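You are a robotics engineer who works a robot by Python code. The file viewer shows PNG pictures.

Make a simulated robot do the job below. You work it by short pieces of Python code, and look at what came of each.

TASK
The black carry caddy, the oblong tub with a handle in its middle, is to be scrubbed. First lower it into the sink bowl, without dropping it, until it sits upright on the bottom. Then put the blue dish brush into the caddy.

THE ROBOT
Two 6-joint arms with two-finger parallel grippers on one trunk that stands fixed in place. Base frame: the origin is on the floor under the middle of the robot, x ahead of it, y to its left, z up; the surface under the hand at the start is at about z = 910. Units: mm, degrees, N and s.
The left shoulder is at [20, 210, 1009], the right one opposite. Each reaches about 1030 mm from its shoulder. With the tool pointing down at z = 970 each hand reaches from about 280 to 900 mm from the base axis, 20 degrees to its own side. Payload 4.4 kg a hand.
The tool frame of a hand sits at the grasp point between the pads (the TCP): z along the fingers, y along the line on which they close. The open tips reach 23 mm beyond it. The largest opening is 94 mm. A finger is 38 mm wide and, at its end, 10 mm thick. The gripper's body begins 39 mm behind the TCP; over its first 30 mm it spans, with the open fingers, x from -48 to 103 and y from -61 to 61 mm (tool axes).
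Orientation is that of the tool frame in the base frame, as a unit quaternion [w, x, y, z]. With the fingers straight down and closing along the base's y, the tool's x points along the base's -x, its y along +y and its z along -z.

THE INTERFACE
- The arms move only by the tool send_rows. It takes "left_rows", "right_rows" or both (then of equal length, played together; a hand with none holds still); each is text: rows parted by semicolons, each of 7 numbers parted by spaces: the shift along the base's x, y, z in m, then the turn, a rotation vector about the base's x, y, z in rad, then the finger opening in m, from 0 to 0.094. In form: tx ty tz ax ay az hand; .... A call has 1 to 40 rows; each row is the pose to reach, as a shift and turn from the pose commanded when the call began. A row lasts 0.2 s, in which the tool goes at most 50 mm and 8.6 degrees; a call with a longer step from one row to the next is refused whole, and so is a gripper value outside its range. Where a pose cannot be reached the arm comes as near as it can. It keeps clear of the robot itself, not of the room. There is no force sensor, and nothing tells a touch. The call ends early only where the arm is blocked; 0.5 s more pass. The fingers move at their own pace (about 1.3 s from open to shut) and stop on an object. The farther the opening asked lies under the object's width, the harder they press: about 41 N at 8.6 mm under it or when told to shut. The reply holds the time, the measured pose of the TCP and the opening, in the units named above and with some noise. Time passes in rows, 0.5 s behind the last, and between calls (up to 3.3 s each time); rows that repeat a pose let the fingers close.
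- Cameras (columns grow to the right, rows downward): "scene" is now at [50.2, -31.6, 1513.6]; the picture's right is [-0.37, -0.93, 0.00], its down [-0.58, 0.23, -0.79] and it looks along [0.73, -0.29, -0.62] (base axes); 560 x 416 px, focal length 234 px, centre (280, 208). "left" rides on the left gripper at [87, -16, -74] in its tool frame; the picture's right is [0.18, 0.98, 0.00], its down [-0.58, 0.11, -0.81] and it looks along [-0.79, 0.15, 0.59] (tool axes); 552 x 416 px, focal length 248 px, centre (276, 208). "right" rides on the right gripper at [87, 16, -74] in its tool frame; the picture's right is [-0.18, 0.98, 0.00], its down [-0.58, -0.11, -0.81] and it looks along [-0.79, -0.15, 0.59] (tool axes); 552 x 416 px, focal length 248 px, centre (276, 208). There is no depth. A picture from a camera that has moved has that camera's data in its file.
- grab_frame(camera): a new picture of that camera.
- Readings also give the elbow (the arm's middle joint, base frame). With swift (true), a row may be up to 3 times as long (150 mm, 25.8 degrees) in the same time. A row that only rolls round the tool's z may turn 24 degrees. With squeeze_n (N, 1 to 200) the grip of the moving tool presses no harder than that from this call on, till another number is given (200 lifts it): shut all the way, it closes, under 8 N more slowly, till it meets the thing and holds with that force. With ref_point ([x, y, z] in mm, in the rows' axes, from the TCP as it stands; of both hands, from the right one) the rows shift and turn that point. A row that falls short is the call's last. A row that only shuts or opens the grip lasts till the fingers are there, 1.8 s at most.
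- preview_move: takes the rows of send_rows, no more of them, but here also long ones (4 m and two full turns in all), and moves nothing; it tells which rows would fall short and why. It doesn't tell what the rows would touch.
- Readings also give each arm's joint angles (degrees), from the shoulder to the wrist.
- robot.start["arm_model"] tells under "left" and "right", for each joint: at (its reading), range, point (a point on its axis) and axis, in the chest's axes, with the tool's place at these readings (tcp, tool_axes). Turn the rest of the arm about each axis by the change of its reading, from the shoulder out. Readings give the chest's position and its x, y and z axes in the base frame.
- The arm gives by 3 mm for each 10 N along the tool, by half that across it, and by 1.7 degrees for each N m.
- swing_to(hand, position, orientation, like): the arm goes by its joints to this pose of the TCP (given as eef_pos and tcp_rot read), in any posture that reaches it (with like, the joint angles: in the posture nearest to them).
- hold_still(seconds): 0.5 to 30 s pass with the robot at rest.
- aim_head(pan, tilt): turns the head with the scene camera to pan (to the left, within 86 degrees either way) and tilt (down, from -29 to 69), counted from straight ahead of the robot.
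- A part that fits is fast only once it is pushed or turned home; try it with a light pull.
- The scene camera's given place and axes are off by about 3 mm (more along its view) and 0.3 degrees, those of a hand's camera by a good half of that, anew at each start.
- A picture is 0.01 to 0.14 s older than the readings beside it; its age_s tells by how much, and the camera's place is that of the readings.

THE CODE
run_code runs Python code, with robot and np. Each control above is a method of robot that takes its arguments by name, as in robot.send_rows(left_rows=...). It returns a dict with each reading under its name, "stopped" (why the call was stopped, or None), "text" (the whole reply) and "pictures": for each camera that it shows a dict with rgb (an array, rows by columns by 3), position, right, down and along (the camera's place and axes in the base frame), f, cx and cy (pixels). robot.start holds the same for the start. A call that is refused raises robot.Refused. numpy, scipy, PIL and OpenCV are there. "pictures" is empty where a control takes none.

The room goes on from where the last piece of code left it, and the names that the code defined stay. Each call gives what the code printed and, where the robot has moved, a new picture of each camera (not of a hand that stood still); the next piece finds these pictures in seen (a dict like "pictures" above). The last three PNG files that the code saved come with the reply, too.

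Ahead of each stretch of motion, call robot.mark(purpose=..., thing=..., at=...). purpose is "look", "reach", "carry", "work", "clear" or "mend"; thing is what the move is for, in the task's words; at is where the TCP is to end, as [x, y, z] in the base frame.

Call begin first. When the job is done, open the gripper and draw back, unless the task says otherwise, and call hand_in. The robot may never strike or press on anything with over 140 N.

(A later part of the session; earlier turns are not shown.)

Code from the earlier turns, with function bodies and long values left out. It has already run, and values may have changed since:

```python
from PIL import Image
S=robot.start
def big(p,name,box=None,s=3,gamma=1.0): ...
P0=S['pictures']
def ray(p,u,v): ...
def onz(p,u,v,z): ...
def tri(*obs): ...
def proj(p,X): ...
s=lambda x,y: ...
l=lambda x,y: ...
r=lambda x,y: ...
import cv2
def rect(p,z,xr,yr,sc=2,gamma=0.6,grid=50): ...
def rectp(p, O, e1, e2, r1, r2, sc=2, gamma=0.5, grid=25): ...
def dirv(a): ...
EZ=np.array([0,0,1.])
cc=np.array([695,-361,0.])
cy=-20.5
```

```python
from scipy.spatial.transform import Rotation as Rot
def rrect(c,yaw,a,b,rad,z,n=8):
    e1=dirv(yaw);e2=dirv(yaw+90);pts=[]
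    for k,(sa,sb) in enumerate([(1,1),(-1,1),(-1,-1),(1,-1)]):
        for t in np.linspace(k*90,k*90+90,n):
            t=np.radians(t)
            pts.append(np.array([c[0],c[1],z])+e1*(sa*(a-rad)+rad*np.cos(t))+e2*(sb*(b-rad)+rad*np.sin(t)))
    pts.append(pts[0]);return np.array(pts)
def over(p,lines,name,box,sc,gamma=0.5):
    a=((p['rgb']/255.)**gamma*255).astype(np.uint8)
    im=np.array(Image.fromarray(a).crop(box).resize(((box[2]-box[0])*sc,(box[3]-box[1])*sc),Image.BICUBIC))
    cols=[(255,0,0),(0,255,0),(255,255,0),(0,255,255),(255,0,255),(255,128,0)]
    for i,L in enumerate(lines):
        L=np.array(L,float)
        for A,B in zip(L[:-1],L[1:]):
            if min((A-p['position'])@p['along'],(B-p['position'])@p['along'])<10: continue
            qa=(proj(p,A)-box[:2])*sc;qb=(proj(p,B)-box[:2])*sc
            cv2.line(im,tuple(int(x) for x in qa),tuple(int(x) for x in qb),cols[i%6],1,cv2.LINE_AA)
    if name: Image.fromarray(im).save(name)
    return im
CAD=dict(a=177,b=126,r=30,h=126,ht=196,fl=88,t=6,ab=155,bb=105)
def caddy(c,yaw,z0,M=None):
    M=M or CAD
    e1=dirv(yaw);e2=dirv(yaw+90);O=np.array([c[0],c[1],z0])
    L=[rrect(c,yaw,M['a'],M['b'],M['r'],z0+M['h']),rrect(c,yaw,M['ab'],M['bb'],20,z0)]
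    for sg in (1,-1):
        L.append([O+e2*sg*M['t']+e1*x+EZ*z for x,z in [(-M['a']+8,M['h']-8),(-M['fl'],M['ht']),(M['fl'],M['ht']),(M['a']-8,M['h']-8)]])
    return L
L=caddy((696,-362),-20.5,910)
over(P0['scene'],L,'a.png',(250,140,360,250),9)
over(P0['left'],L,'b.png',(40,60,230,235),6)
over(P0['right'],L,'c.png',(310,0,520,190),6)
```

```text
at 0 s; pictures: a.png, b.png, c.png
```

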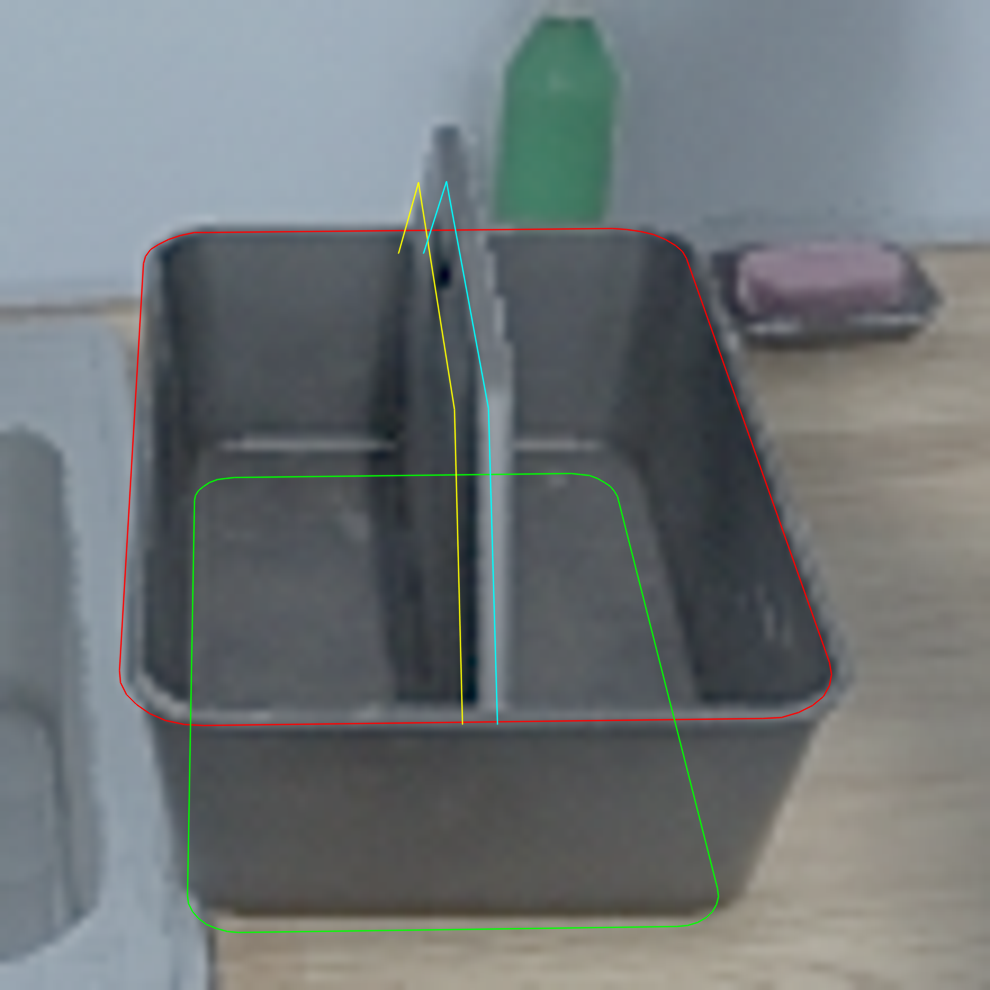

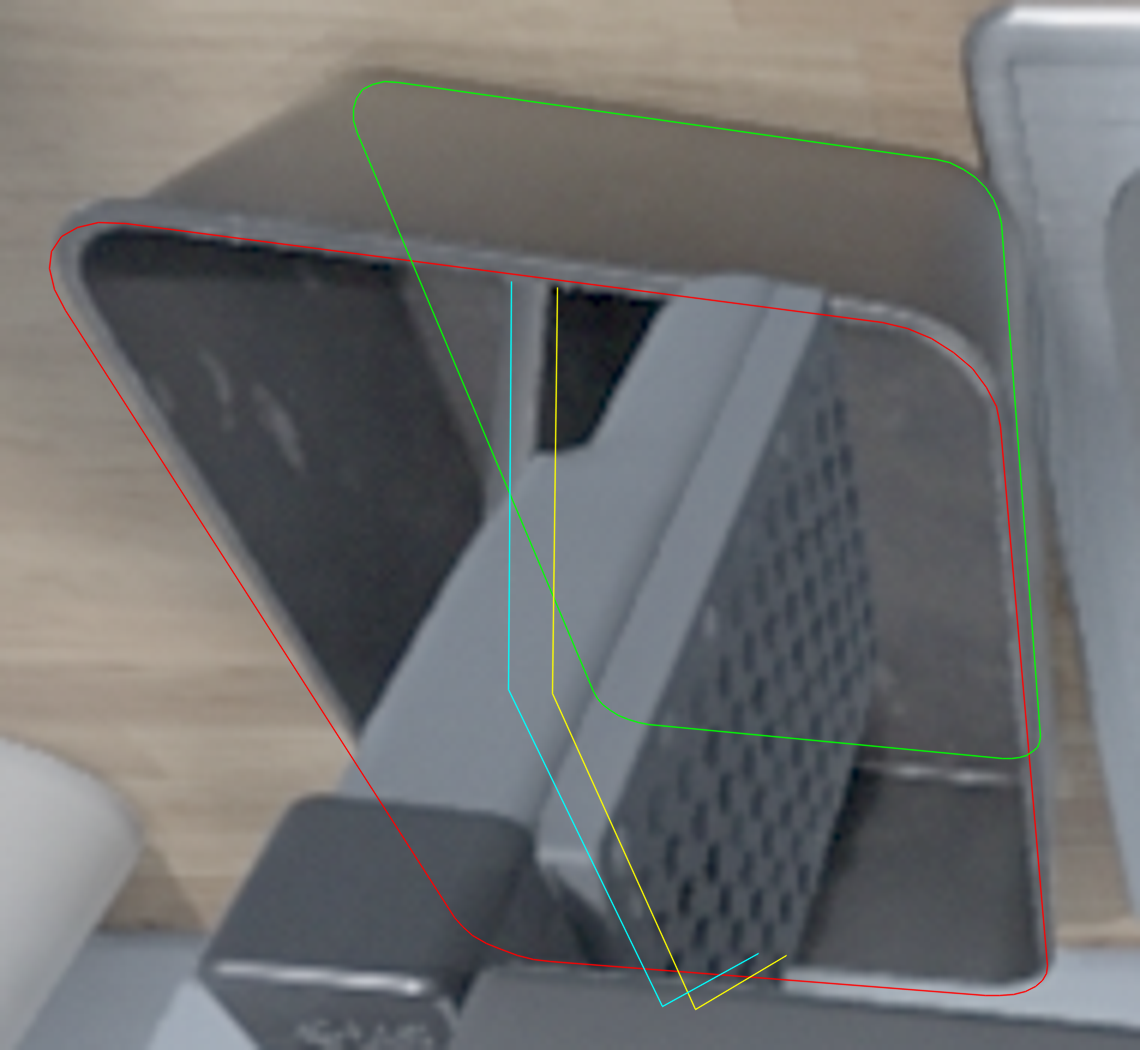

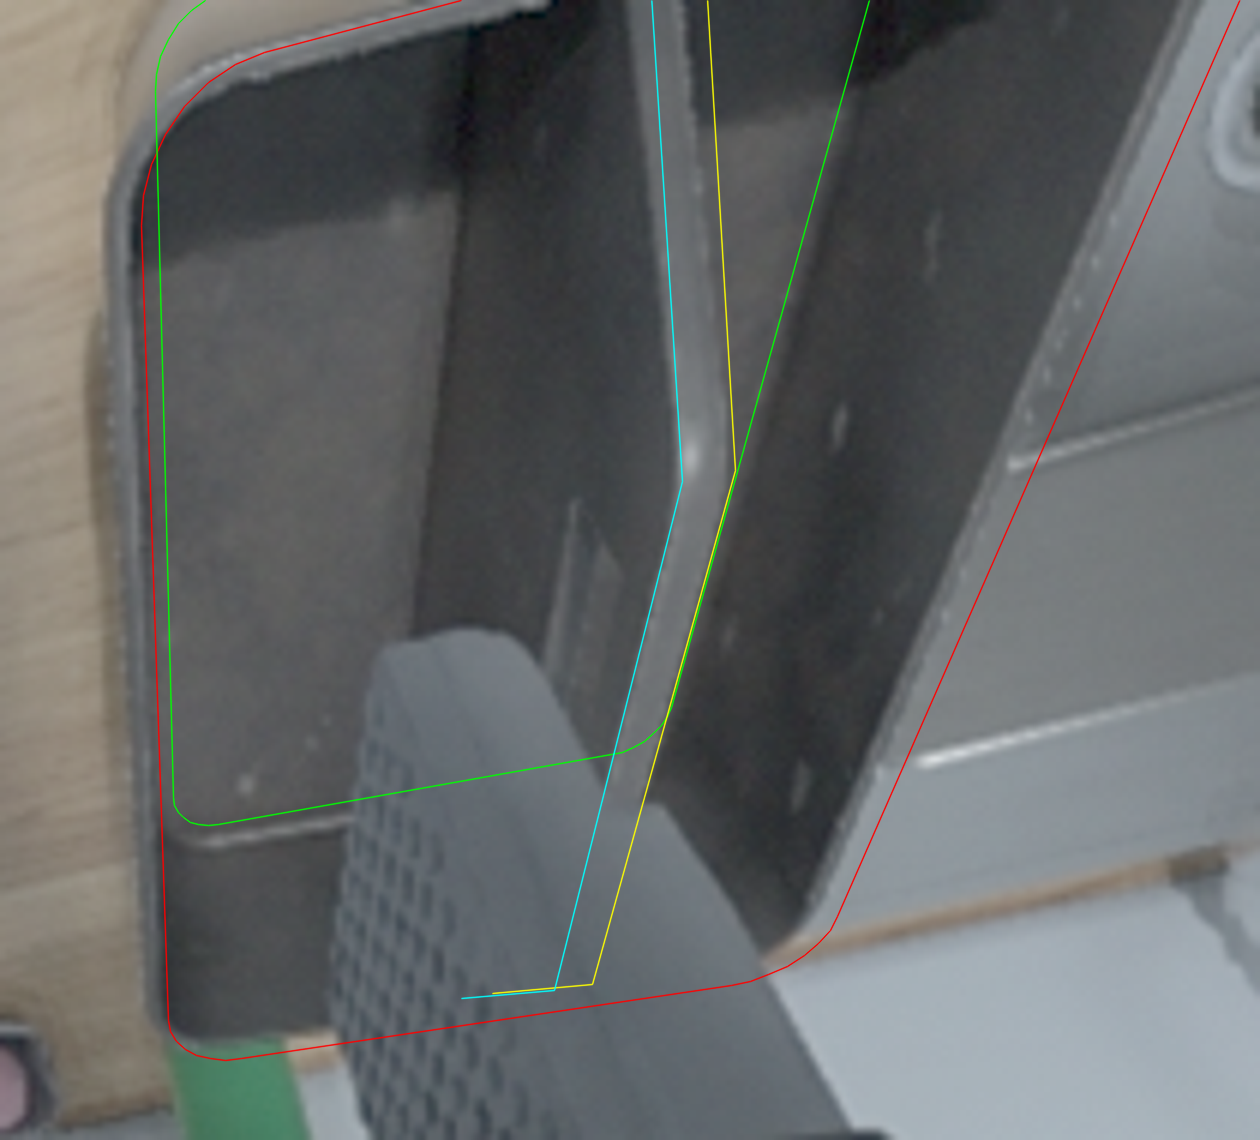

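```python
from scipy.optimize import least_squares
def cv(box,sc,pts): return [np.array(box[:2])+np.array(q)/sc for q in pts]
bs=lambda *p:cv((250,140),9,p); bl=lambda *p:cv((40,60),6,p); br=lambda *p:cv((310,0),6,p)
ss=lambda *p:cv((90,120),5,p); sl=lambda *p:cv((30,40),3,p); sr=lambda *p:cv((140,0),3,p)
OBS=[('scene','L',bs((150,280),(140,480),(132,660))),('scene','F',bs((250,714),(400,713),(700,712))),('scene','R',bs((835,650),(770,470),(700,280))),('scene','B',bs((250,231),(560,229))),
('scene','bF',bs((250,914),(500,914),(700,911))),('scene','bB',bs((250,443),(380,443),(560,444))),('scene','top',bs((446,135),(478,260),(494,330))),('scene','slope',bs((497,420),(494,690))),('scene','farend',bs((446,128))),
('left','F',bl((150,217),(400,250),(640,283),(860,311))),('left','R',bl((100,335),(200,490),(330,700))),('left','L',bl((1008,450),(1025,650),(1040,900))),('left','B',bl((850,975),(980,985))),
('left','bF',bl((420,75),(700,115),(900,146))),('left','bB',bl((880,768),(1000,777))),('left','slope',bl((522,290),(512,440))),
('right','R',br((120,230),(135,600),(153,980))),('right','F',br((280,62),(500,8))),('right','B',br((220,1043),(310,1035))),('right','L',br((1190,0),(1020,400),(830,870))),
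('right','bB',br((220,842),(340,823))),('right','slope',br((655,10),(680,250),(700,420))),('right','top',br((690,550),(660,680),(635,790))),
# sink
('scene','sF',ss((260,689),(500,663),(780,634))),('scene','sB',ss((400,364),(520,355),(760,337))),('scene','sL',ss((190,625),(240,520),(285,425))),('scene','sR',ss((838,370),(847,470),(857,580))),
('left','sF',sl((700,128),(900,136),(1150,146))),('left','sB',sl((700,475),(800,478),(930,481))),('left','sR',sl((585,200),(603,330),(618,430))),('left','sL',sl((1215,215),(1175,280),(1140,335))),
('right','sB',sr((980,379),(1060,361))),
('scene','sbB',ss((450,515),(600,503),(770,489))),('left','sbB',sl((700,356),(850,360),(970,363))),('right','sbB',sr((1030,229),(1200,180))),
('scene','sbL',ss((335,650),(365,560))),('left','sbL',sl((1095,165),(1040,295))),('scene','sbR',ss((830,530),(835,600))),('left','sbR',sl((634,150),(648,300))),
('scene','drain',ss((597,604))),('left','drain',sl((847,257))),('right','drain',sr((1186,27))),
('scene','tap',ss((583,325))),('left','tap',sl((835,507))),
('scene','be',[np.array([250+876/5,120+594/5])]),('right','be',sr((97,138))),
]
names='cx cy yaw a b zr zt fl ab zs sx sy syaw su sv zb bu bv dx dy tx ty ex ey ez'.split()
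x0=[696,-365,-21,175,124,1036,1115,85,155,910,818,0,-13.5,180,235,745,165,210,842,-5,1045,-50,395,-703,925]
def cam(p,d):
    R=Rot.from_rotvec(np.radians(d[3:])).as_matrix()
    q=dict(p);q['position']=np.array(p['position'])+d[:3]
    for k in('right','down','along'):q[k]=R@np.array(p[k])
    return q
def geo(v):
    e1=dirv(v['yaw']);e2=dirv(v['yaw']+90);O=np.array([v['cx'],v['cy'],0])
    Pp=lambda x,y,z:O+e1*x+e2*y+EZ*z
    a,b,zr=v['a'],v['b'],v['zr']
    G=dict(L=(Pp(-a,b,zr),Pp(a,b,zr)),R=(Pp(-a,-b,zr),Pp(a,-b,zr)),F=(Pp(-a,-b,zr),Pp(-a,b,zr)),B=(Pp(a,-b,zr),Pp(a,b,zr)),
      bF=(Pp(-v['ab'],-b,v['zs']),Pp(-v['ab'],b,v['zs'])),bB=(Pp(v['ab']-4,-b,v['zs']+7),Pp(v['ab']-4,b,v['zs']+7)),
      top=(Pp(-80,0,v['zt']),Pp(80,0,v['zt'])),slope=(Pp(-a+2,0,zr-4),Pp(-v['fl'],0,v['zt'])),farend=(Pp(v['fl'],0,v['zt']),))
    f1=dirv(v['syaw']);f2=dirv(v['syaw']+90);C=np.array([v['sx'],v['sy'],0]);Q=lambda x,y,z:C+f1*x+f2*y+EZ*z
    u,w,z=v['su'],v['sv'],v['zs']+3
    G.update(sF=(Q(-u,-w,z),Q(-u,w,z)),sB=(Q(u,-w,z),Q(u,w,z)),sL=(Q(-u,w,z),Q(u,w,z)),sR=(Q(-u,-w,z),Q(u,-w,z)))
    u,w,z=v['bu'],v['bv'],v['zb']+4
    G.update(sbB=(Q(u,-w,z),Q(u,w,z)),sbL=(Q(-u,w,z),Q(u,w,z)),sbR=(Q(-u,-w,z),Q(u,-w,z)),drain=(np.array([v['dx'],v['dy'],v['zb']]),),tap=(np.array([v['tx'],v['ty'],v['zs']+6]),),be=(np.array([v['ex'],v['ey'],v['ez']]),))
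    return G
def res(x):
    v=dict(zip(names,x));n=len(names);G=geo(v)
    cams={k:cam(P0[k],x[n+6*i:n+6*i+6]) for i,k in enumerate(('scene','left','right'))}
    out=[]
    for k,g,pts in OBS:
        q=[proj(cams[k],X) for X in G[g]]
        for pt in pts:
            if len(q)==1: out+=list((pt-q[0])/0.8)
            else:
                d=q[1]-q[0];d/=np.linalg.norm(d);out.append((d[0]*(pt-q[0])[1]-d[1]*(pt-q[0])[0])/0.6)
    out+=list(x[n:n+6]/[3,3,3,.3,.3,.3])+list(x[n+6:]/([2,2,2,.25,.25,.25]*2))+[(v['zs']-910)/4]
    return np.array(out)
sol=least_squares(res,np.array(x0+[0]*18,float),loss='soft_l1')
sd=np.sqrt(np.diag(np.linalg.inv(sol.jac.T@sol.jac)))
V=dict(zip(names,sol.x))
for n_,a,b in zip(names,sol.x,sd):print(n_,round(a,1),round(b,1))
np.set_printoptions(precision=2,suppress=True)
print(sol.x[len(names):].reshape(3,6));print(np.sqrt(np.mean(sol.fun**2)))
DC={k:sol.x[len(names)+6*i:len(names)+6*i+6] for i,k in enumerate(('scene','left','right'))}
C0={k:cam(P0[k],DC[k]) for k in DC}
print('spout',tri((C0['scene'],130+355/6,990/6),(C0['left'],30+888/3,40+570/3)))
```

```text
cx 698.2 3.9
cy -366.6 2.5
yaw -20.4 0.2
a 175.9 1.6
b 126.5 0.9
zr 1027.2 2.7
zt 1119.9 3.0
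fl 94.8 3.2
ab 160.7 1.3
zs 910.5 3.2
sx 813.4 4.7
sy 3.1 3.0
syaw -13.7 0.3
su 184.4 1.6
sv 228.6 1.7
zb 745.7 5.6
bu 164.7 4.0
bv 211.5 2.0
dx 838.8 6.0
dy -5.4 3.5
tx 1035.8 7.9
ty -50.0 3.7
ex 396.5 3.3
ey -709.0 5.8
ez 919.9 7.5
[[-1.02  2.91 -3.45 -0.01  0.2  -0.  ]
 [ 1.94 -1.46 -0.92 -0.18  0.17  0.07]
 [-1.1   0.25  3.47 -0.02  0.06  0.14]]
0.6062666389351239
spout (array([ 824.28,   -5.73, 1130.83]), [0.8, 0.8])
at 0 s; pictures: none, as the robot has not moved
```

```python
def Rq(q): return Rot.from_quat([q[1],q[2],q[3],q[0]])
def pose(S,h): return np.array(S[h+'_eef_pos'],float),Rq(S[h+'_tcp_rot'])
def boxl(p,R,x,y,z):
    c=lambda i,j,k:p+R.apply([x[i],y[j],z[k]])
    return [c(0,0,0),c(1,0,0),c(1,1,0),c(0,1,0),c(0,0,0),c(0,0,1),c(1,0,1),c(1,0,0),c(1,0,1),c(1,1,1),c(1,1,0),c(1,1,1),c(0,1,1),c(0,1,0),c(0,1,1),c(0,0,1)]
for h,box,sc,nm in(('left',(130,0,270,190),6,'a.png'),('right',(370,0,500,120),7,'b.png')):
    p,R=pose(S,h);sg=-1 if h=='left' else 1
    L=[boxl(p,R,(-19,19),(47,61),(-30,23)),boxl(p,R,(-19,19),(-61,-47),(-30,23)),boxl(p,R,(-30,30),(-48,48),(-39,-90)),boxl(p,R,(72,103),(sg*16-15,sg*16+15),(-60,-100))]
    over(C0['scene'],L,nm,box,sc,0.6)
p,R=pose(S,'right')
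def tooltri(pic,p,R,u,v,axis,val):
    o,d=ray(pic,u,v);o=R.inv().apply(o-p);d=R.inv().apply(d);return o+d*(val-o[axis])/d[axis]
for q in[(112,243),(433,216)]: print(tooltri(P0['right'],p,R,*q,2,-39))
```

```text
[ 29.68 -44.07 -39.  ]
[ 27.46  46.14 -39.  ]
at 0 s; pictures: a.png, b.png
```

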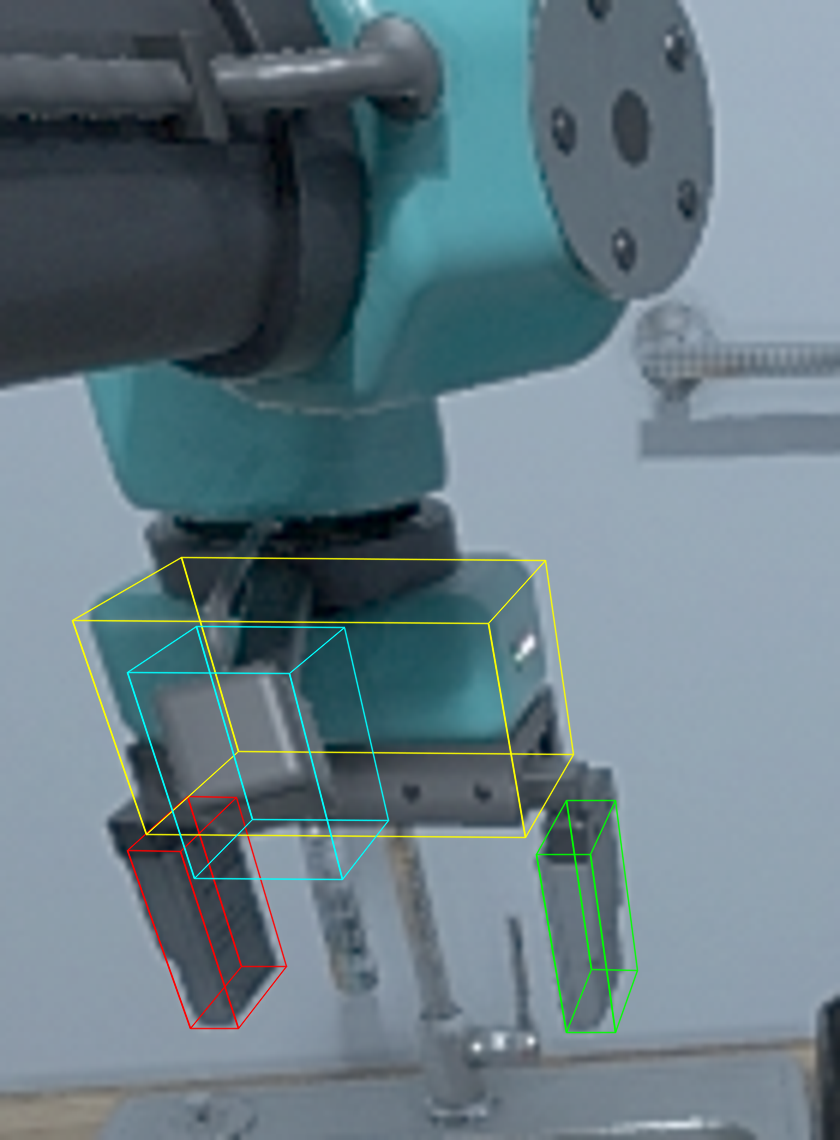

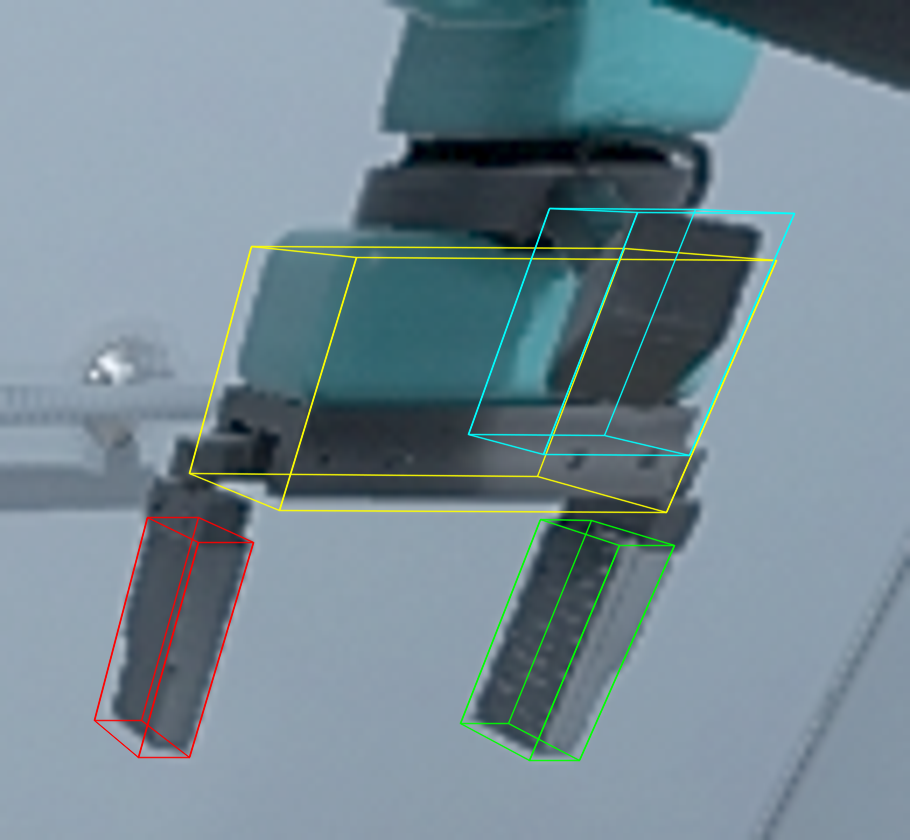

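```python
from scipy.spatial.transform import Slerp
from scipy.interpolate import PchipInterpolator, CubicSpline
np.set_printoptions(precision=1,suppress=True)
AM=S['arm_model'];CH=np.array([0,0,1009.])
def fk(h,q):
    m=AM[h];R=np.eye(3);t=np.zeros(3);pts=[];axs=[]
    for i in range(7):
        a=np.array(m['axis'][i]);p=np.array(m['point'][i])
        pts.append(R@p+t+CH);axs.append(R@a)
        if np.linalg.norm(a)<.5: continue
        Ri=Rot.from_rotvec(a/np.linalg.norm(a)*np.radians(q[i]-m['at'][i])).as_matrix()
        t=R@(p-Ri@p)+t;R=R@Ri
    return R@np.array(m['tcp'])+t+CH,Rot.from_matrix(R@np.array(m['tool_axes']).T),pts,axs
def ik(h,p,R,q0):
    idx=[0,1,3,4,5,6]
    def f(x):
        q=np.zeros(7);q[idx]=x;a,b,_,_=fk(h,q);return np.r_[a-p,200*(b*R.inv()).as_rotvec()]
    so=least_squares(f,np.array(q0)[idx]);q=np.zeros(7);q[idx]=so.x;return q,np.linalg.norm(so.fun)
def tool(yaw,lean=0,side=0):
    # fingers down, leaning so that they point along yaw by lean; side rolls about that direction
    return Rot.from_euler('z',yaw,degrees=True)*Rot.from_euler('x',side,degrees=True)*Rot.from_euler('y',180-lean,degrees=True)
SY=-13.7;SC=np.array([813,3,0.]);U=dirv(SY);W=dirv(SY+90)
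sk=lambda u,v,z:SC+U*u+W*v+EZ*z
tosk=lambda X:np.array([(X-SC)@U,(X-SC)@W,X[2]])
print(tool(-22.6).as_quat(),tool(-20.4,30).apply([0,0,1])*100)
G=np.array([698,-367,1110.])-10*dirv(-20.4)
q=S['right_joint angles']
for nm,p,R in [('pre',G-80*tool(-20.4,30).apply([0,0,1]),tool(-20.4,30)),('grasp',G,tool(-20.4,30)),('mid',np.array([680,-290,1150]),tool(25,30)),('mid2',sk(-60,-150,1145),tool(70,30)),('entry',sk(-45,-50,1135),tool(76.3,30)),('e2',sk(-40,-45,1050),tool(76.3,30)),('down',sk(-25,-32,946),tool(76.3,30)),
   ('brush',np.array([450,-727,935]),tool(-18,10)),('brush in',sk(-90,-45,795),tool(76.3,0))]:
    q,e=ik('right',p,R,q);_,_,pts,axs=fk('right',q)
    print(nm,p,'q',q,round(e,1),'\n   elbow',pts[3],'wrist uvz',tosk(pts[5]),'forearm end uvz',tosk(pts[5]+70*axs[5]),'forearm dir',axs[4]*100)
```

```text
[ 0.2  1.  -0.   0. ] [ 46.9 -17.4 -86.6]
pre [ 651.1 -349.6 1179.3] q [ -5.9  17.    0.  101.3 -47.4  43.4  51.4] 0.0 
   elbow [ 195.  -341.9 1423.9] wrist uvz [-161.6 -370.6 1332.6] forearm end uvz [-203.6 -321.7 1305.2] forearm dir [ 87.6  24.8 -41.5]
grasp [ 688.6 -363.5 1110. ] q [ -1.4  23.6   0.  101.1 -52.7  36.4  55.2] 0.0 
   elbow [ 244.8 -345.7 1397.9] wrist uvz [-121.9 -375.2 1263.3] forearm end uvz [-166.7 -329.8 1234.6] forearm dir [ 82.2  21.4 -52.8]
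mid [ 680 -290 1150] q [ -5.9  22.2   0.   92.1 -13.   40.  -15.9] 0.0 
   elbow [ 233.7 -332.2 1408.5] wrist uvz [-128.8 -371.5 1303.3] forearm end uvz [-157.9 -308.6 1312.9] forearm dir [ 90.7  22.8 -35.4]
mid2 [ 719.2 -128.5 1145. ] q [-14.2  36.2   0.   71.4   6.4  60.9 -60.1] 0.0 
   elbow [ 319.8 -259.3 1366.7] wrist uvz [ -69.7 -237.9 1298.3] forearm end uvz [ -98.6 -181.9 1328.7] forearm dir [ 92.4  32.4 -20.4]
entry [ 757.4  -34.9 1135. ] q [-19.5  46.6   0.   57.5   6.9  66.4 -60.3] 0.0 
   elbow [ 367.1 -194.1 1324.6] wrist uvz [ -44.9 -138.5 1288.3] forearm end uvz [ -79.6  -85.8 1318.7] forearm dir [ 91.4  38.8 -11.9]
e2 [ 763.5  -31.2 1050. ] q [-17.4  49.8   0.   63.9   8.   57.3 -63.9] 0.0 
   elbow [ 385.9 -194.6 1302.6] wrist uvz [ -39.9 -133.5 1203.3] forearm end uvz [ -70.8  -79.  1234.7] forearm dir [ 87.4  39.5 -28.2]
down [781.1 -22.2 946. ] q [-15.   57.4   0.   64.    9.3  50.  -67.9] 0.0 
   elbow [ 421.8 -183.  1250.2] wrist uvz [ -24.9 -120.5 1099.3] forearm end uvz [ -51.2  -64.3 1131.8] forearm dir [ 82.5  38.6 -41.3]
brush [ 450 -727  935] q [ 41.3  26.1   0.   94.2 -17.1  38.2 -13.5] 0.0 
   elbow [ 201.9 -497.9 1331.7] wrist uvz [-210.4 -792.9 1109.3] forearm end uvz [-189.2 -726.3 1112.2] forearm dir [ 64.8 -36.3 -67. ]
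brush in [714.9 -19.4 795. ] q [-18.5  64.7   0.   80.6 -27.5  44.7 -36.4] 0.0 
   elbow [ 437.7 -134.4 1209.6] wrist uvz [-90.  -44.9 972. ] forearm end uvz [-146.3   -3.4  972. ] forearm dir [ 54.   45.1 -71. ]
at 0 s; pictures: none, as the robot has not moved
```

```python
_,_,pts,axs=fk('left',S['left_joint angles'])
def circ(c,ax,rad,n=24):
    ax=ax/np.linalg.norm(ax);a=np.cross(ax,[0.1,0.2,1]);a/=np.linalg.norm(a);b=np.cross(ax,a)
    return [c+rad*(a*np.cos(t)+b*np.sin(t)) for t in np.linspace(0,2*np.pi,n)]
for d in (60,80,100,120): print(d,proj(C0['scene'],pts[5]-d*axs[5]))
L=[circ(pts[5]-d*axs[5],axs[5],40) for d in (-40,0,100)]+[circ(pts[5]-70*axs[5]-k*axs[4],axs[4],40) for k in (60,150)]
over(C0['scene'],L,'a.png',(0,0,280,150),4,0.6)
print(pts[4],pts[5],axs[4],(pts[4]-pts[5])@axs[5])
```

```text
60 [202.5  22.8]
80 [215.8  22.9]
100 [229.9  23. ]
120 [244.9  23.1]
[ 234.9  117.8 1502. ] [ 447.5  -34.4 1509.4] [-0.6  0.8 -0. ] -70.60106999999991
at 0 s; pictures: a.png
```

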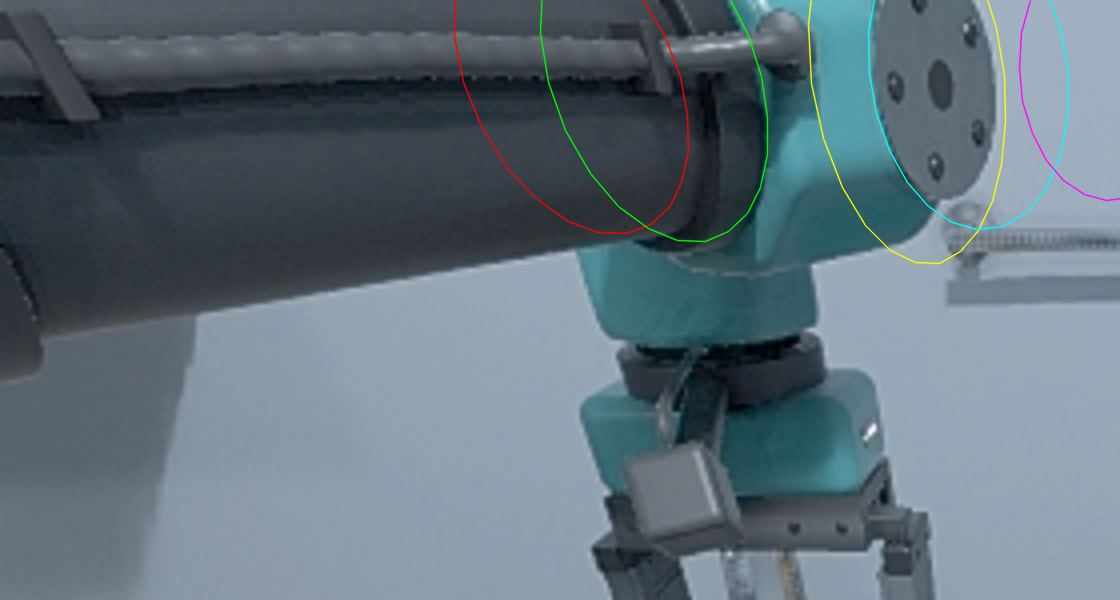

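```python
def handcam(h,p,R):
    sg=1 if h=='left' else -1
    return dict(position=p+R.apply([87,-16*sg,-74]),right=R.apply([.18*sg,.98,0]),down=R.apply([-.58,.11*sg,-.81]),along=R.apply([-.79,.15*sg,.59]),f=247.7,cx=276,cy=208)
for p,R in [(np.array([500,230,1332.]),tool(-48,10)),(np.array([520,220,1332.]),tool(-52,12)),(np.array([480,200,1332.]),tool(-45,10))]:
    c=handcam('left',p,R)
    print(ik('left',p,R,S['left_joint angles']),[proj(c,X).round() for X in (sk(20,0,1128),sk(184,229,914),sk(-184,229,914),sk(-184,-229,914),sk(184,-229,914),sk(-25,-30,956))])
CMD={h:pose(S,h) for h in('left','right')};GAP={'left':.094,'right':.094}
CMD['right']=(CMD['right'][0],tool(-22.6));CMD['left']=(CMD['left'][0],tool(-22.6))
def path(h,keys,n,gaps=None):
    """keys: list of (p,R) after the present one; smooth path with n rows, eased at both ends"""
    ks=[CMD[h]]+list(keys)
    P=np.array([k[0] for k in ks],float);rv=[np.zeros(3)]
    RV=np.array([(k[1]*ks[0][1].inv()).as_rotvec() for k in ks])
    d=np.r_[0,np.cumsum(np.hypot(np.linalg.norm(np.diff(P,axis=0),axis=1),200*np.linalg.norm(np.diff(RV,axis=0),axis=1))+1e-3)]
    fp=PchipInterpolator(d,P);fr=PchipInterpolator(d,RV)
    t=np.arange(1,n+1)/n
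    tt=np.linspace(0,1,1001);vel=np.minimum(1,np.minimum(np.sin(np.pi/2*np.minimum(1,tt/.25)),np.sin(np.pi/2*np.minimum(1,(1-tt)/.35))));cs=np.cumsum(vel);cs=(cs-cs[0])/(cs[-1]-cs[0])
    sv=np.interp(t,tt,cs)*d[-1]
    g=np.interp(sv,d,[GAP[h]]+list(gaps)) if gaps is not None else np.full(n,GAP[h])
    return [(fp(a),Rot.from_rotvec(fr(a))*ks[0][1],b) for a,b in zip(sv,g)]
def rows(h,pl):
    p0,R0=CMD[h]
    return '; '.join(' '.join('%.5f'%x for x in np.r_[(p-p0)/1000,(R*R0.inv()).as_rotvec(),g]) for p,R,g in pl)
def steps(h,pl):
    a=[CMD[h]]+[x[:2] for x in pl]
    return max(np.linalg.norm(x[0]-y[0]) for x,y in zip(a,a[1:])),max(np.degrees((x[1]*y[1].inv()).magnitude()) for x,y in zip(a,a[1:]))
def pv(**k): 
    for h in k: print(h,steps(h,k[h]))
    print(robot.preview_move(**{h+'_rows':rows(h,k[h]) for h in k})['text'])
def go(extra={},**k):
    global LAST
    LAST=robot.send_rows(**{h+'_rows':rows(h,k[h]) for h in k},**extra)
    print(LAST['text']);print('stopped',LAST['stopped'])
    for h in k:
        CMD[h]=k[h][-1][:2];GAP[h]=k[h][-1][2]
        p,R=pose(LAST,h);print(h,'error',p-CMD[h][0],np.degrees((R*CMD[h][1].inv()).as_rotvec()))
    return LAST
RG=tool(-20.4,30);ZG=RG.apply([0,0,1]);PRE=G-75*ZG
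pr=path('right',[(PRE,RG)],12,[.06])
plf=path('left',[(np.array([500,220,1332.]),tool(-50,12))],12)
pv(right=pr,left=plf)
```

```text
(array([-24. ,   7.1,   0. ,  88.4, -14.3,  83.7, -23.7]), np.float64(2.368641777276858e-12)) [array([288., 203.]), array([384., 149.]), array([372.,  13.]), array([166., 100.]), array([245., 180.]), array([271., 136.])]
(array([-23.6,   9.4,   0. ,  85.4, -12.7,  82.7, -28.4]), np.float64(2.5934409136965794e-12)) [array([299., 192.]), array([402., 131.]), array([386., -23.]), array([172.,  90.]), array([257., 170.]), array([280., 122.])]
(array([-28.4,   5.6,   0. ,  92. , -14.8,  82.6, -15.9]), np.float64(3.2617887338176904e-13)) [array([294., 203.]), array([386., 152.]), array([388.,  18.]), array([172.,  95.]), array([246., 179.]), array([277., 135.])]
right (np.float64(37.56767021504941), np.float64(3.2054378471762006))
left (np.float64(27.630079112350476), np.float64(3.1828144604346975))
every row is in reach
at 0 s; pictures: scene
```

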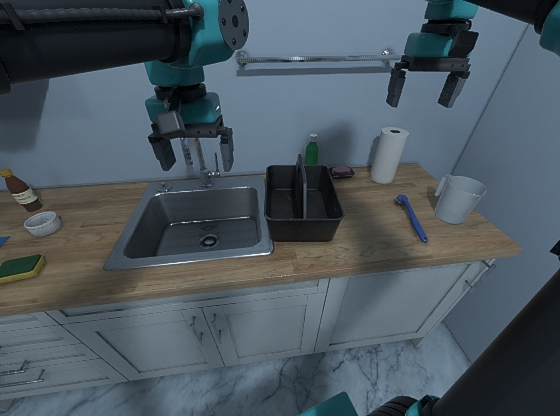

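```python
robot.mark(purpose='reach',thing='black carry caddy',at=[round(float(x),1) for x in G])
plf=path('left',[(np.array([510,220,1332.]),tool(-52,13))],12)
go(right=pr,left=plf)
```

```text
t: 3.1
left_eef_pos: [510.4, 220.3, 1332.4]
left_tcp_rot: [0.103, 0.435, 0.893, -0.048]
left_finger_gap: 94.1
left_joint angles: [-24.0, 7.8, 0.0, 87.3, -12.3, 81.4, -28.0]
left_elbow: [113.9, 327.4, 1449.1]
right_eef_pos: [653.8, -349.8, 1174.5]
right_tcp_rot: [0.255, 0.171, 0.951, -0.046]
right_finger_gap: 59.7
right_joint angles: [-5.6, 17.4, 0.0, 101.2, -47.7, 43.0, 51.6]
right_elbow: [196.1, -345.5, 1422.3]
left joints allow a turn about the tool's z of: [140.0, -200.0]
right joints allow a turn about the tool's z of: [120.0, -220.0]
chest position: [-0.8, -0.5, 1008.8]
chest axes: [[1.0, 0.0, 0.0], [0.0, 1.0, 0.0], [0.0, 0.0, 1.0]]
head pan, tilt: [-21.6, 38.2]
stopped None
right error [ 0.3  0.6 -0.5] [-0. -0.  0.]
left error [0.4 0.3 0.4] [ 0.1 -0.2  0.1]
at 3 s; pictures: scene, right, left
```

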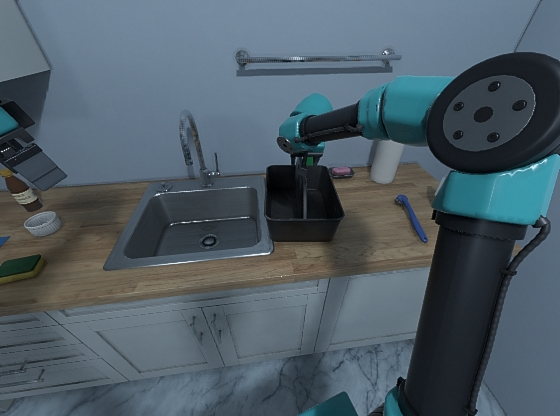

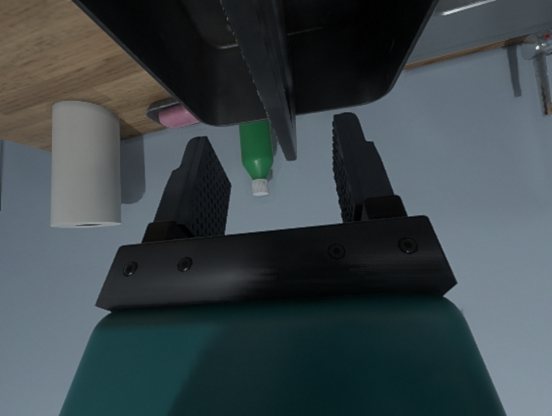

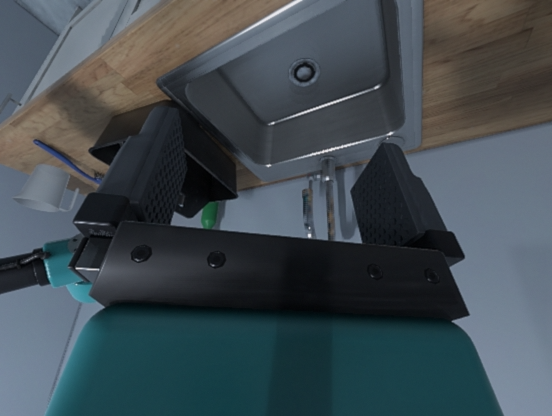

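```python
P1=dict(seen)
def fixcam(k,p):
    # carry the fitted mount error along with the camera
    if k=='scene': return cam(p,DC[k])
    A0=np.array([P0[k][a] for a in('right','down','along')]).T;A1=np.array([p[a] for a in('right','down','along')]).T
    T=A1@A0.T;return cam(p,np.r_[T@DC[k][:3],T@DC[k][3:]])
C1={k:fixcam(k,P1[k]) for k in P1}
CAD=dict(a=179,b=130,r=30,h=117,ht=210,fl=93,t=6,ab=160,bb=111)
L=caddy((698.2,-366.6),-20.4,910)
SINK=[rrect(SC,SY,184,229,45,913),rrect(SC,SY,165,212,40,748)]
over(C1['right'],L,'a.png',(130,0,450,220),4,0.45)
over(C1['left'],SINK+L,'b.png',(150,0,440,250),4,0.6)
over(C1['scene'],SINK,'c.png',(130,100,290,270),7,0.6)
```

```text
at 3 s; pictures: a.png, b.png, c.png
```

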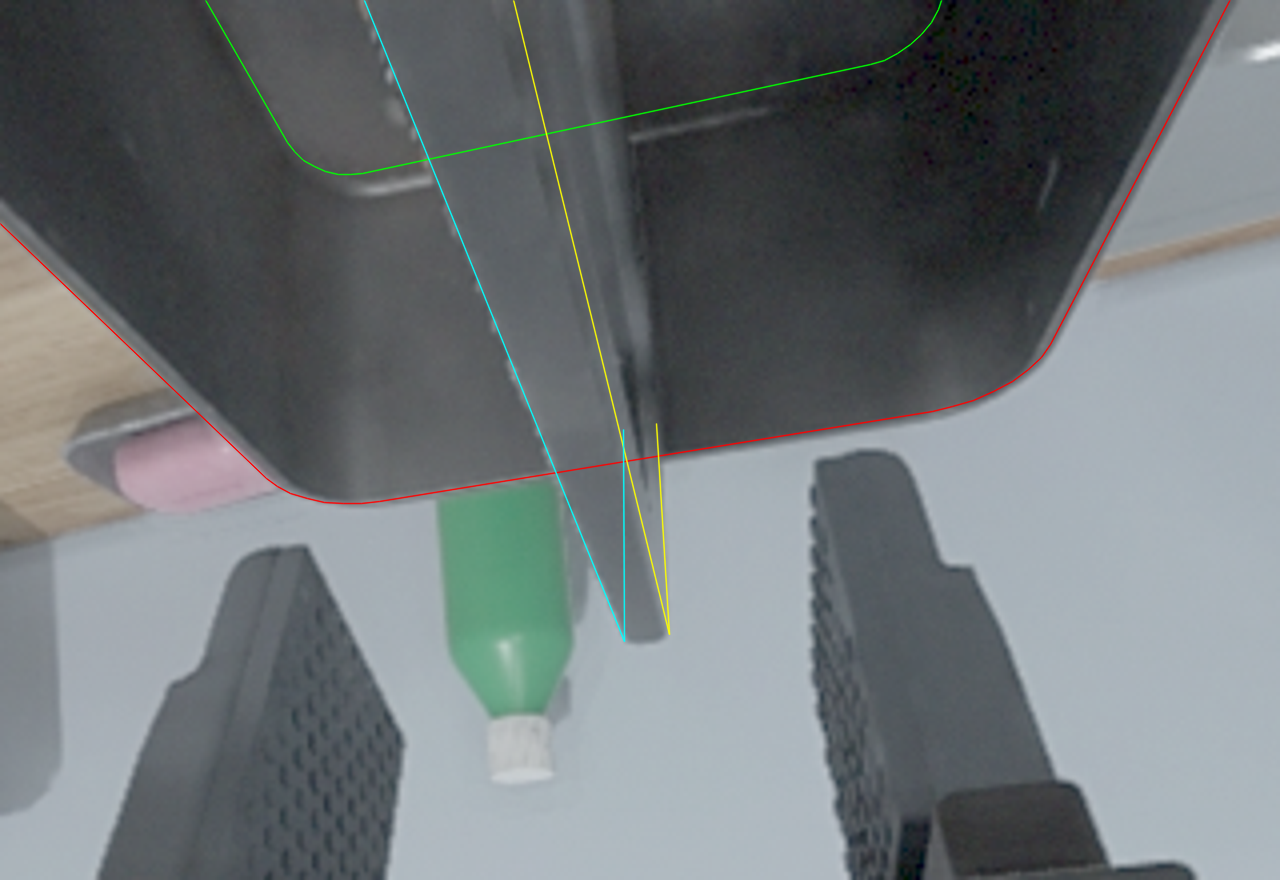

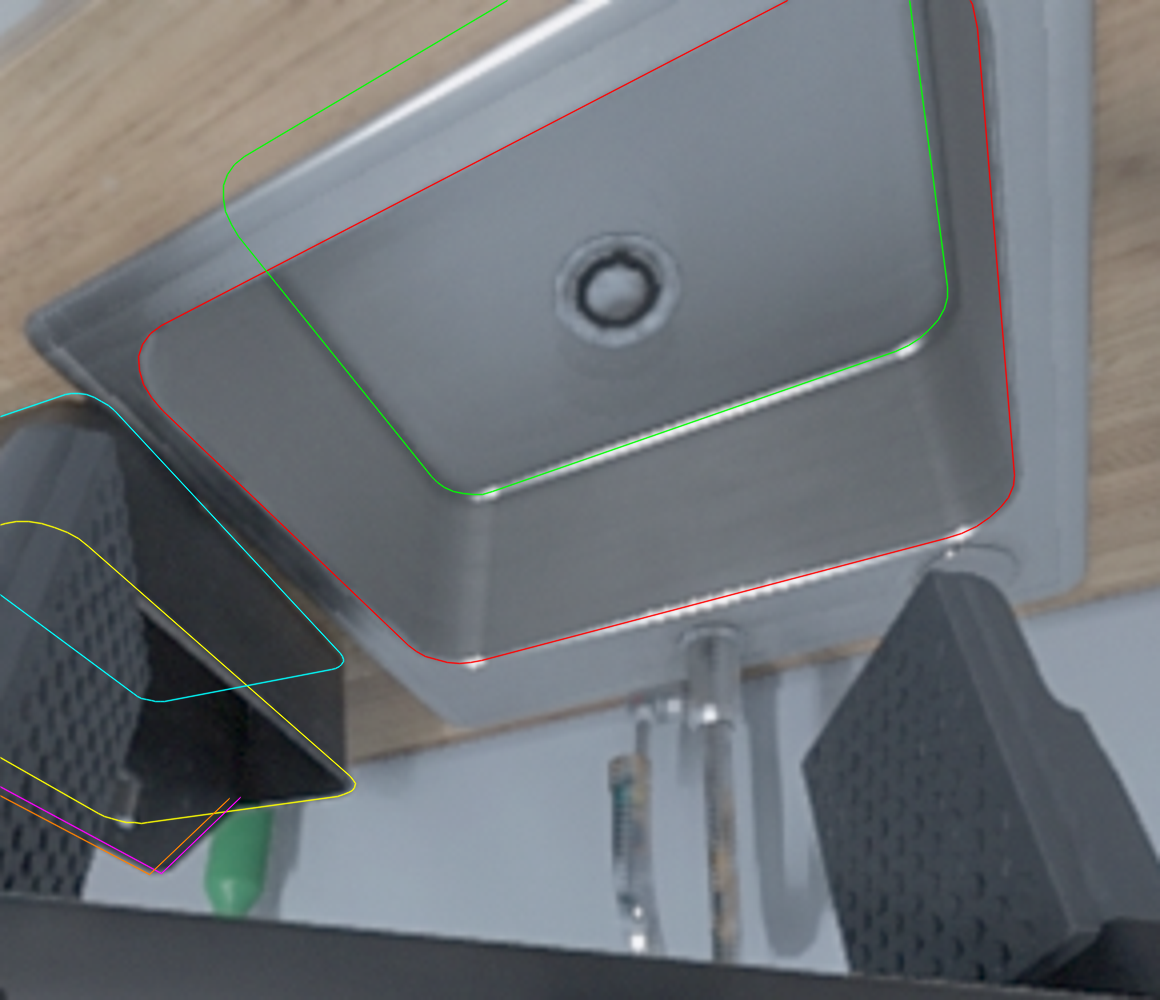

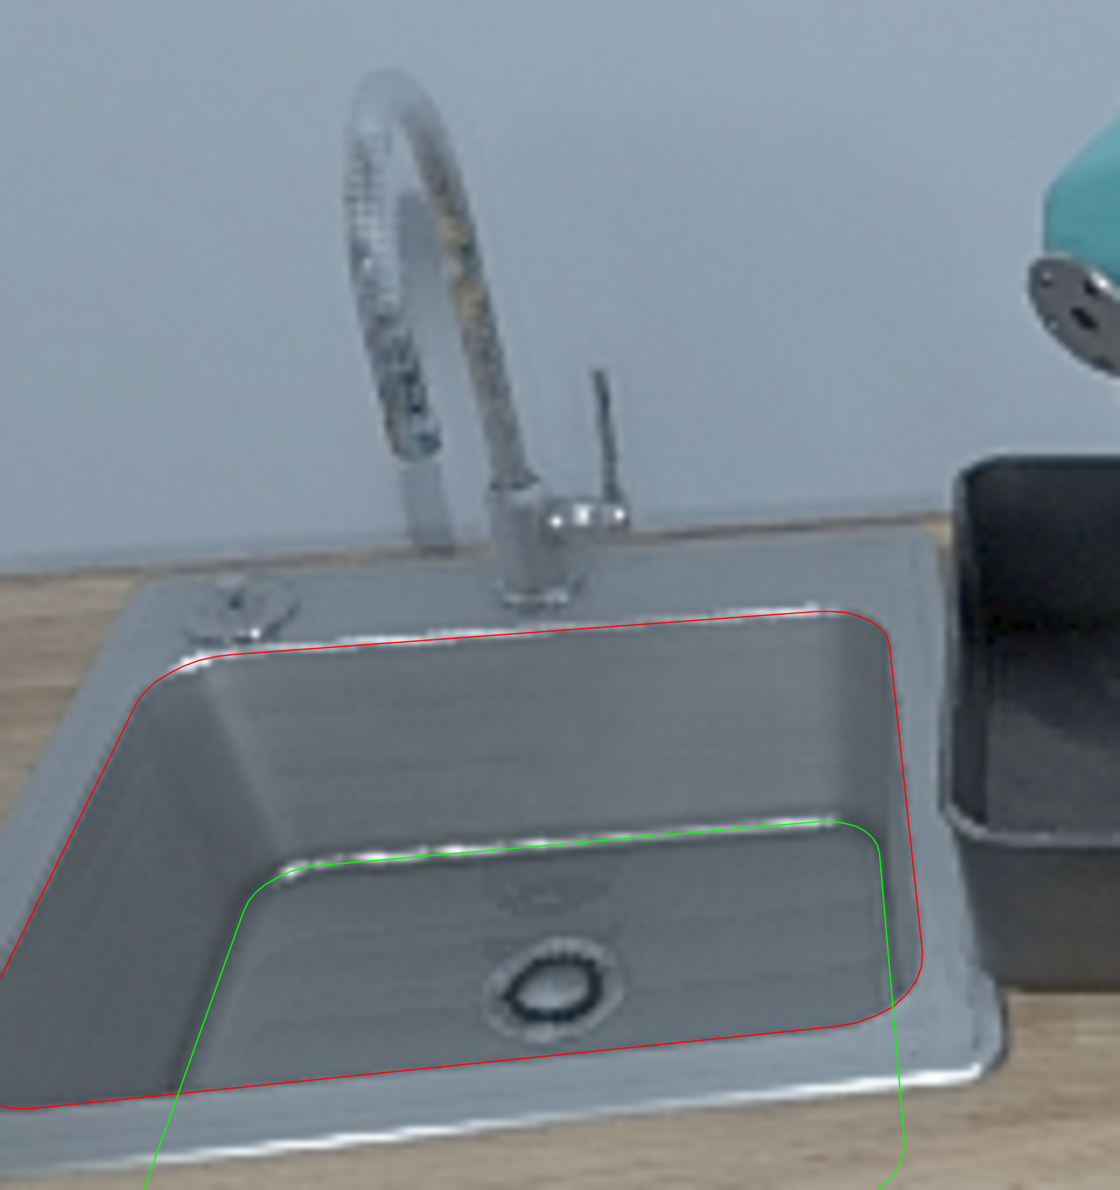

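```python
l1=lambda x,y:(C1['left'],150+x/4,y/4); s1=lambda x,y:(C1['scene'],130+x/7,100+y/7)
X,e=tri(l1(629,764),s1(416,448));print('spout',X,e,tosk(X))
X,e=tri(l1(617,290),s1(555,990),(C0['left'],30+847/3,40+257/3),(C0['right'],140+1186/3,27/3));print('drain',X,e,tosk(X))
X,e=tri(l1(617,290),s1(555,990));print('drain',X,e,tosk(X))
X,e=tri(l1(711,640),s1(537,590));print('base',X,e,tosk(X))
Xs=sk(20,0,0)
over(C1['scene'],[[sk(15,0,1125),sk(15,0,1300)],[sk(229,0,915),sk(229,0,1300)]],'a.png',(160,100,240,200),9,0.6)
Image.fromarray(rectp(C1['left'],sk(0,0,0),U,EZ,(-80,300),(900,1350),2,0.7)).save('b.png')
```

```text
spout [ 858.3   -5.5 1117.4] [0.3, 0.3] [  46.1    2.5 1117.4]
drain [843.5  -3.2 739.8] [1.5, 0.3, 1.5, 2.0] [ 31.1   1.2 739.8]
drain [845.8  -3.2 738.1] [0.1, 0.1] [ 33.4   1.8 738.1]
base [1043.3  -51.7  912. ] [0.1, 0.1] [236.7   1.4 912. ]
at 3 s; pictures: a.png, b.png
```

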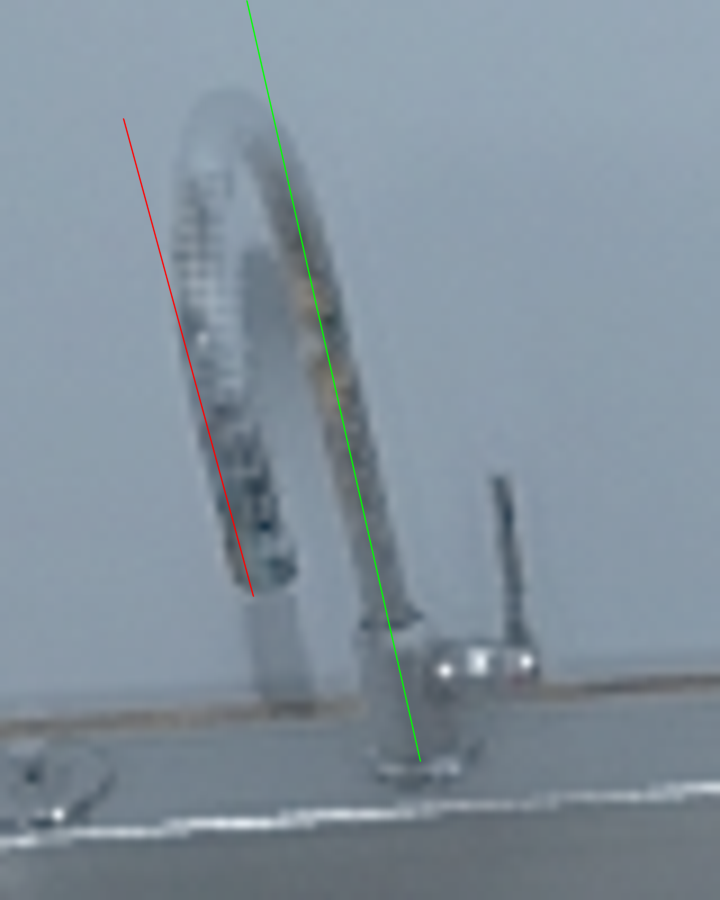

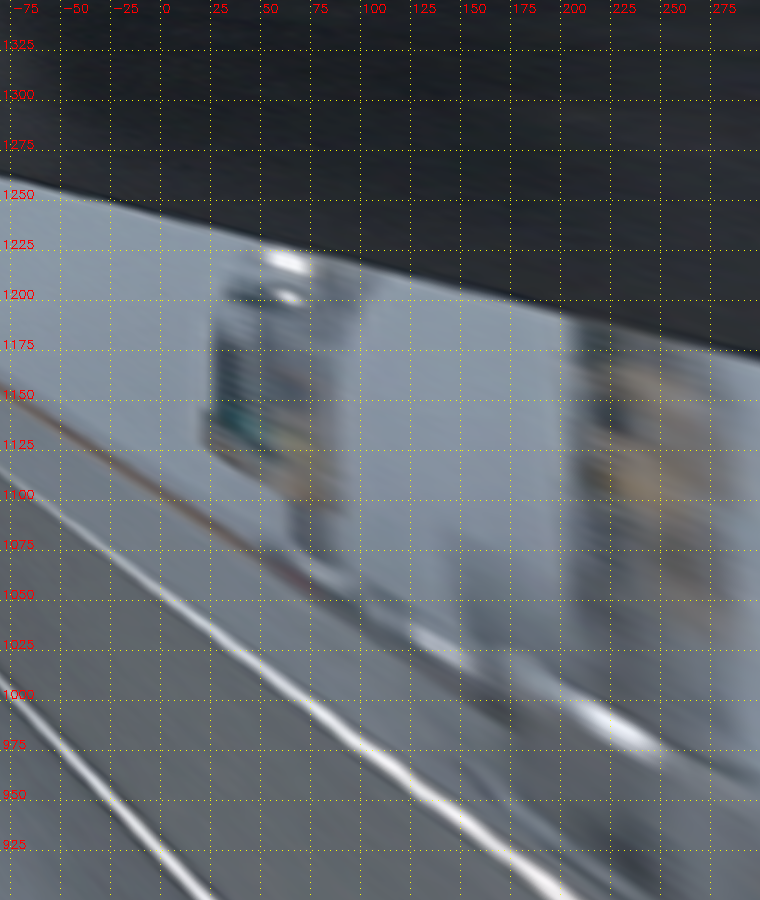

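```python
G=G+dirv(-20.4+90)*(-0.7)
pl=path('right',[(G,RG)],6,[.04])
pl+=[(G,RG,0.0)]
go(right=pl)
```

```text
t: 5.4
left_eef_pos: [510.3, 220.2, 1332.4]
left_tcp_rot: [0.103, 0.435, 0.893, -0.048]
left_finger_gap: 94.1
left_joint angles: [-24.0, 7.8, 0.0, 87.3, -12.3, 81.4, -27.9]
left_elbow: [113.9, 327.4, 1449.1]
right_eef_pos: [688.4, -363.8, 1109.9]
right_tcp_rot: [0.253, 0.172, 0.951, -0.042]
right_finger_gap: 12.0
right_joint angles: [-1.4, 23.7, 0.0, 100.8, -52.0, 36.3, 54.8]
right_elbow: [246.0, -348.0, 1396.4]
right joints allow a turn about the tool's z of: [110.0, -220.0]
chest position: [-0.8, -0.5, 1008.8]
chest axes: [[1.0, 0.0, 0.0], [0.0, 1.0, 0.0], [0.0, 0.0, 1.0]]
head pan, tilt: [-21.6, 38.2]
stopped None
right error [ 0.   0.4 -0.1] [0.5 0.1 0. ]
at 5 s; pictures: scene, right
```

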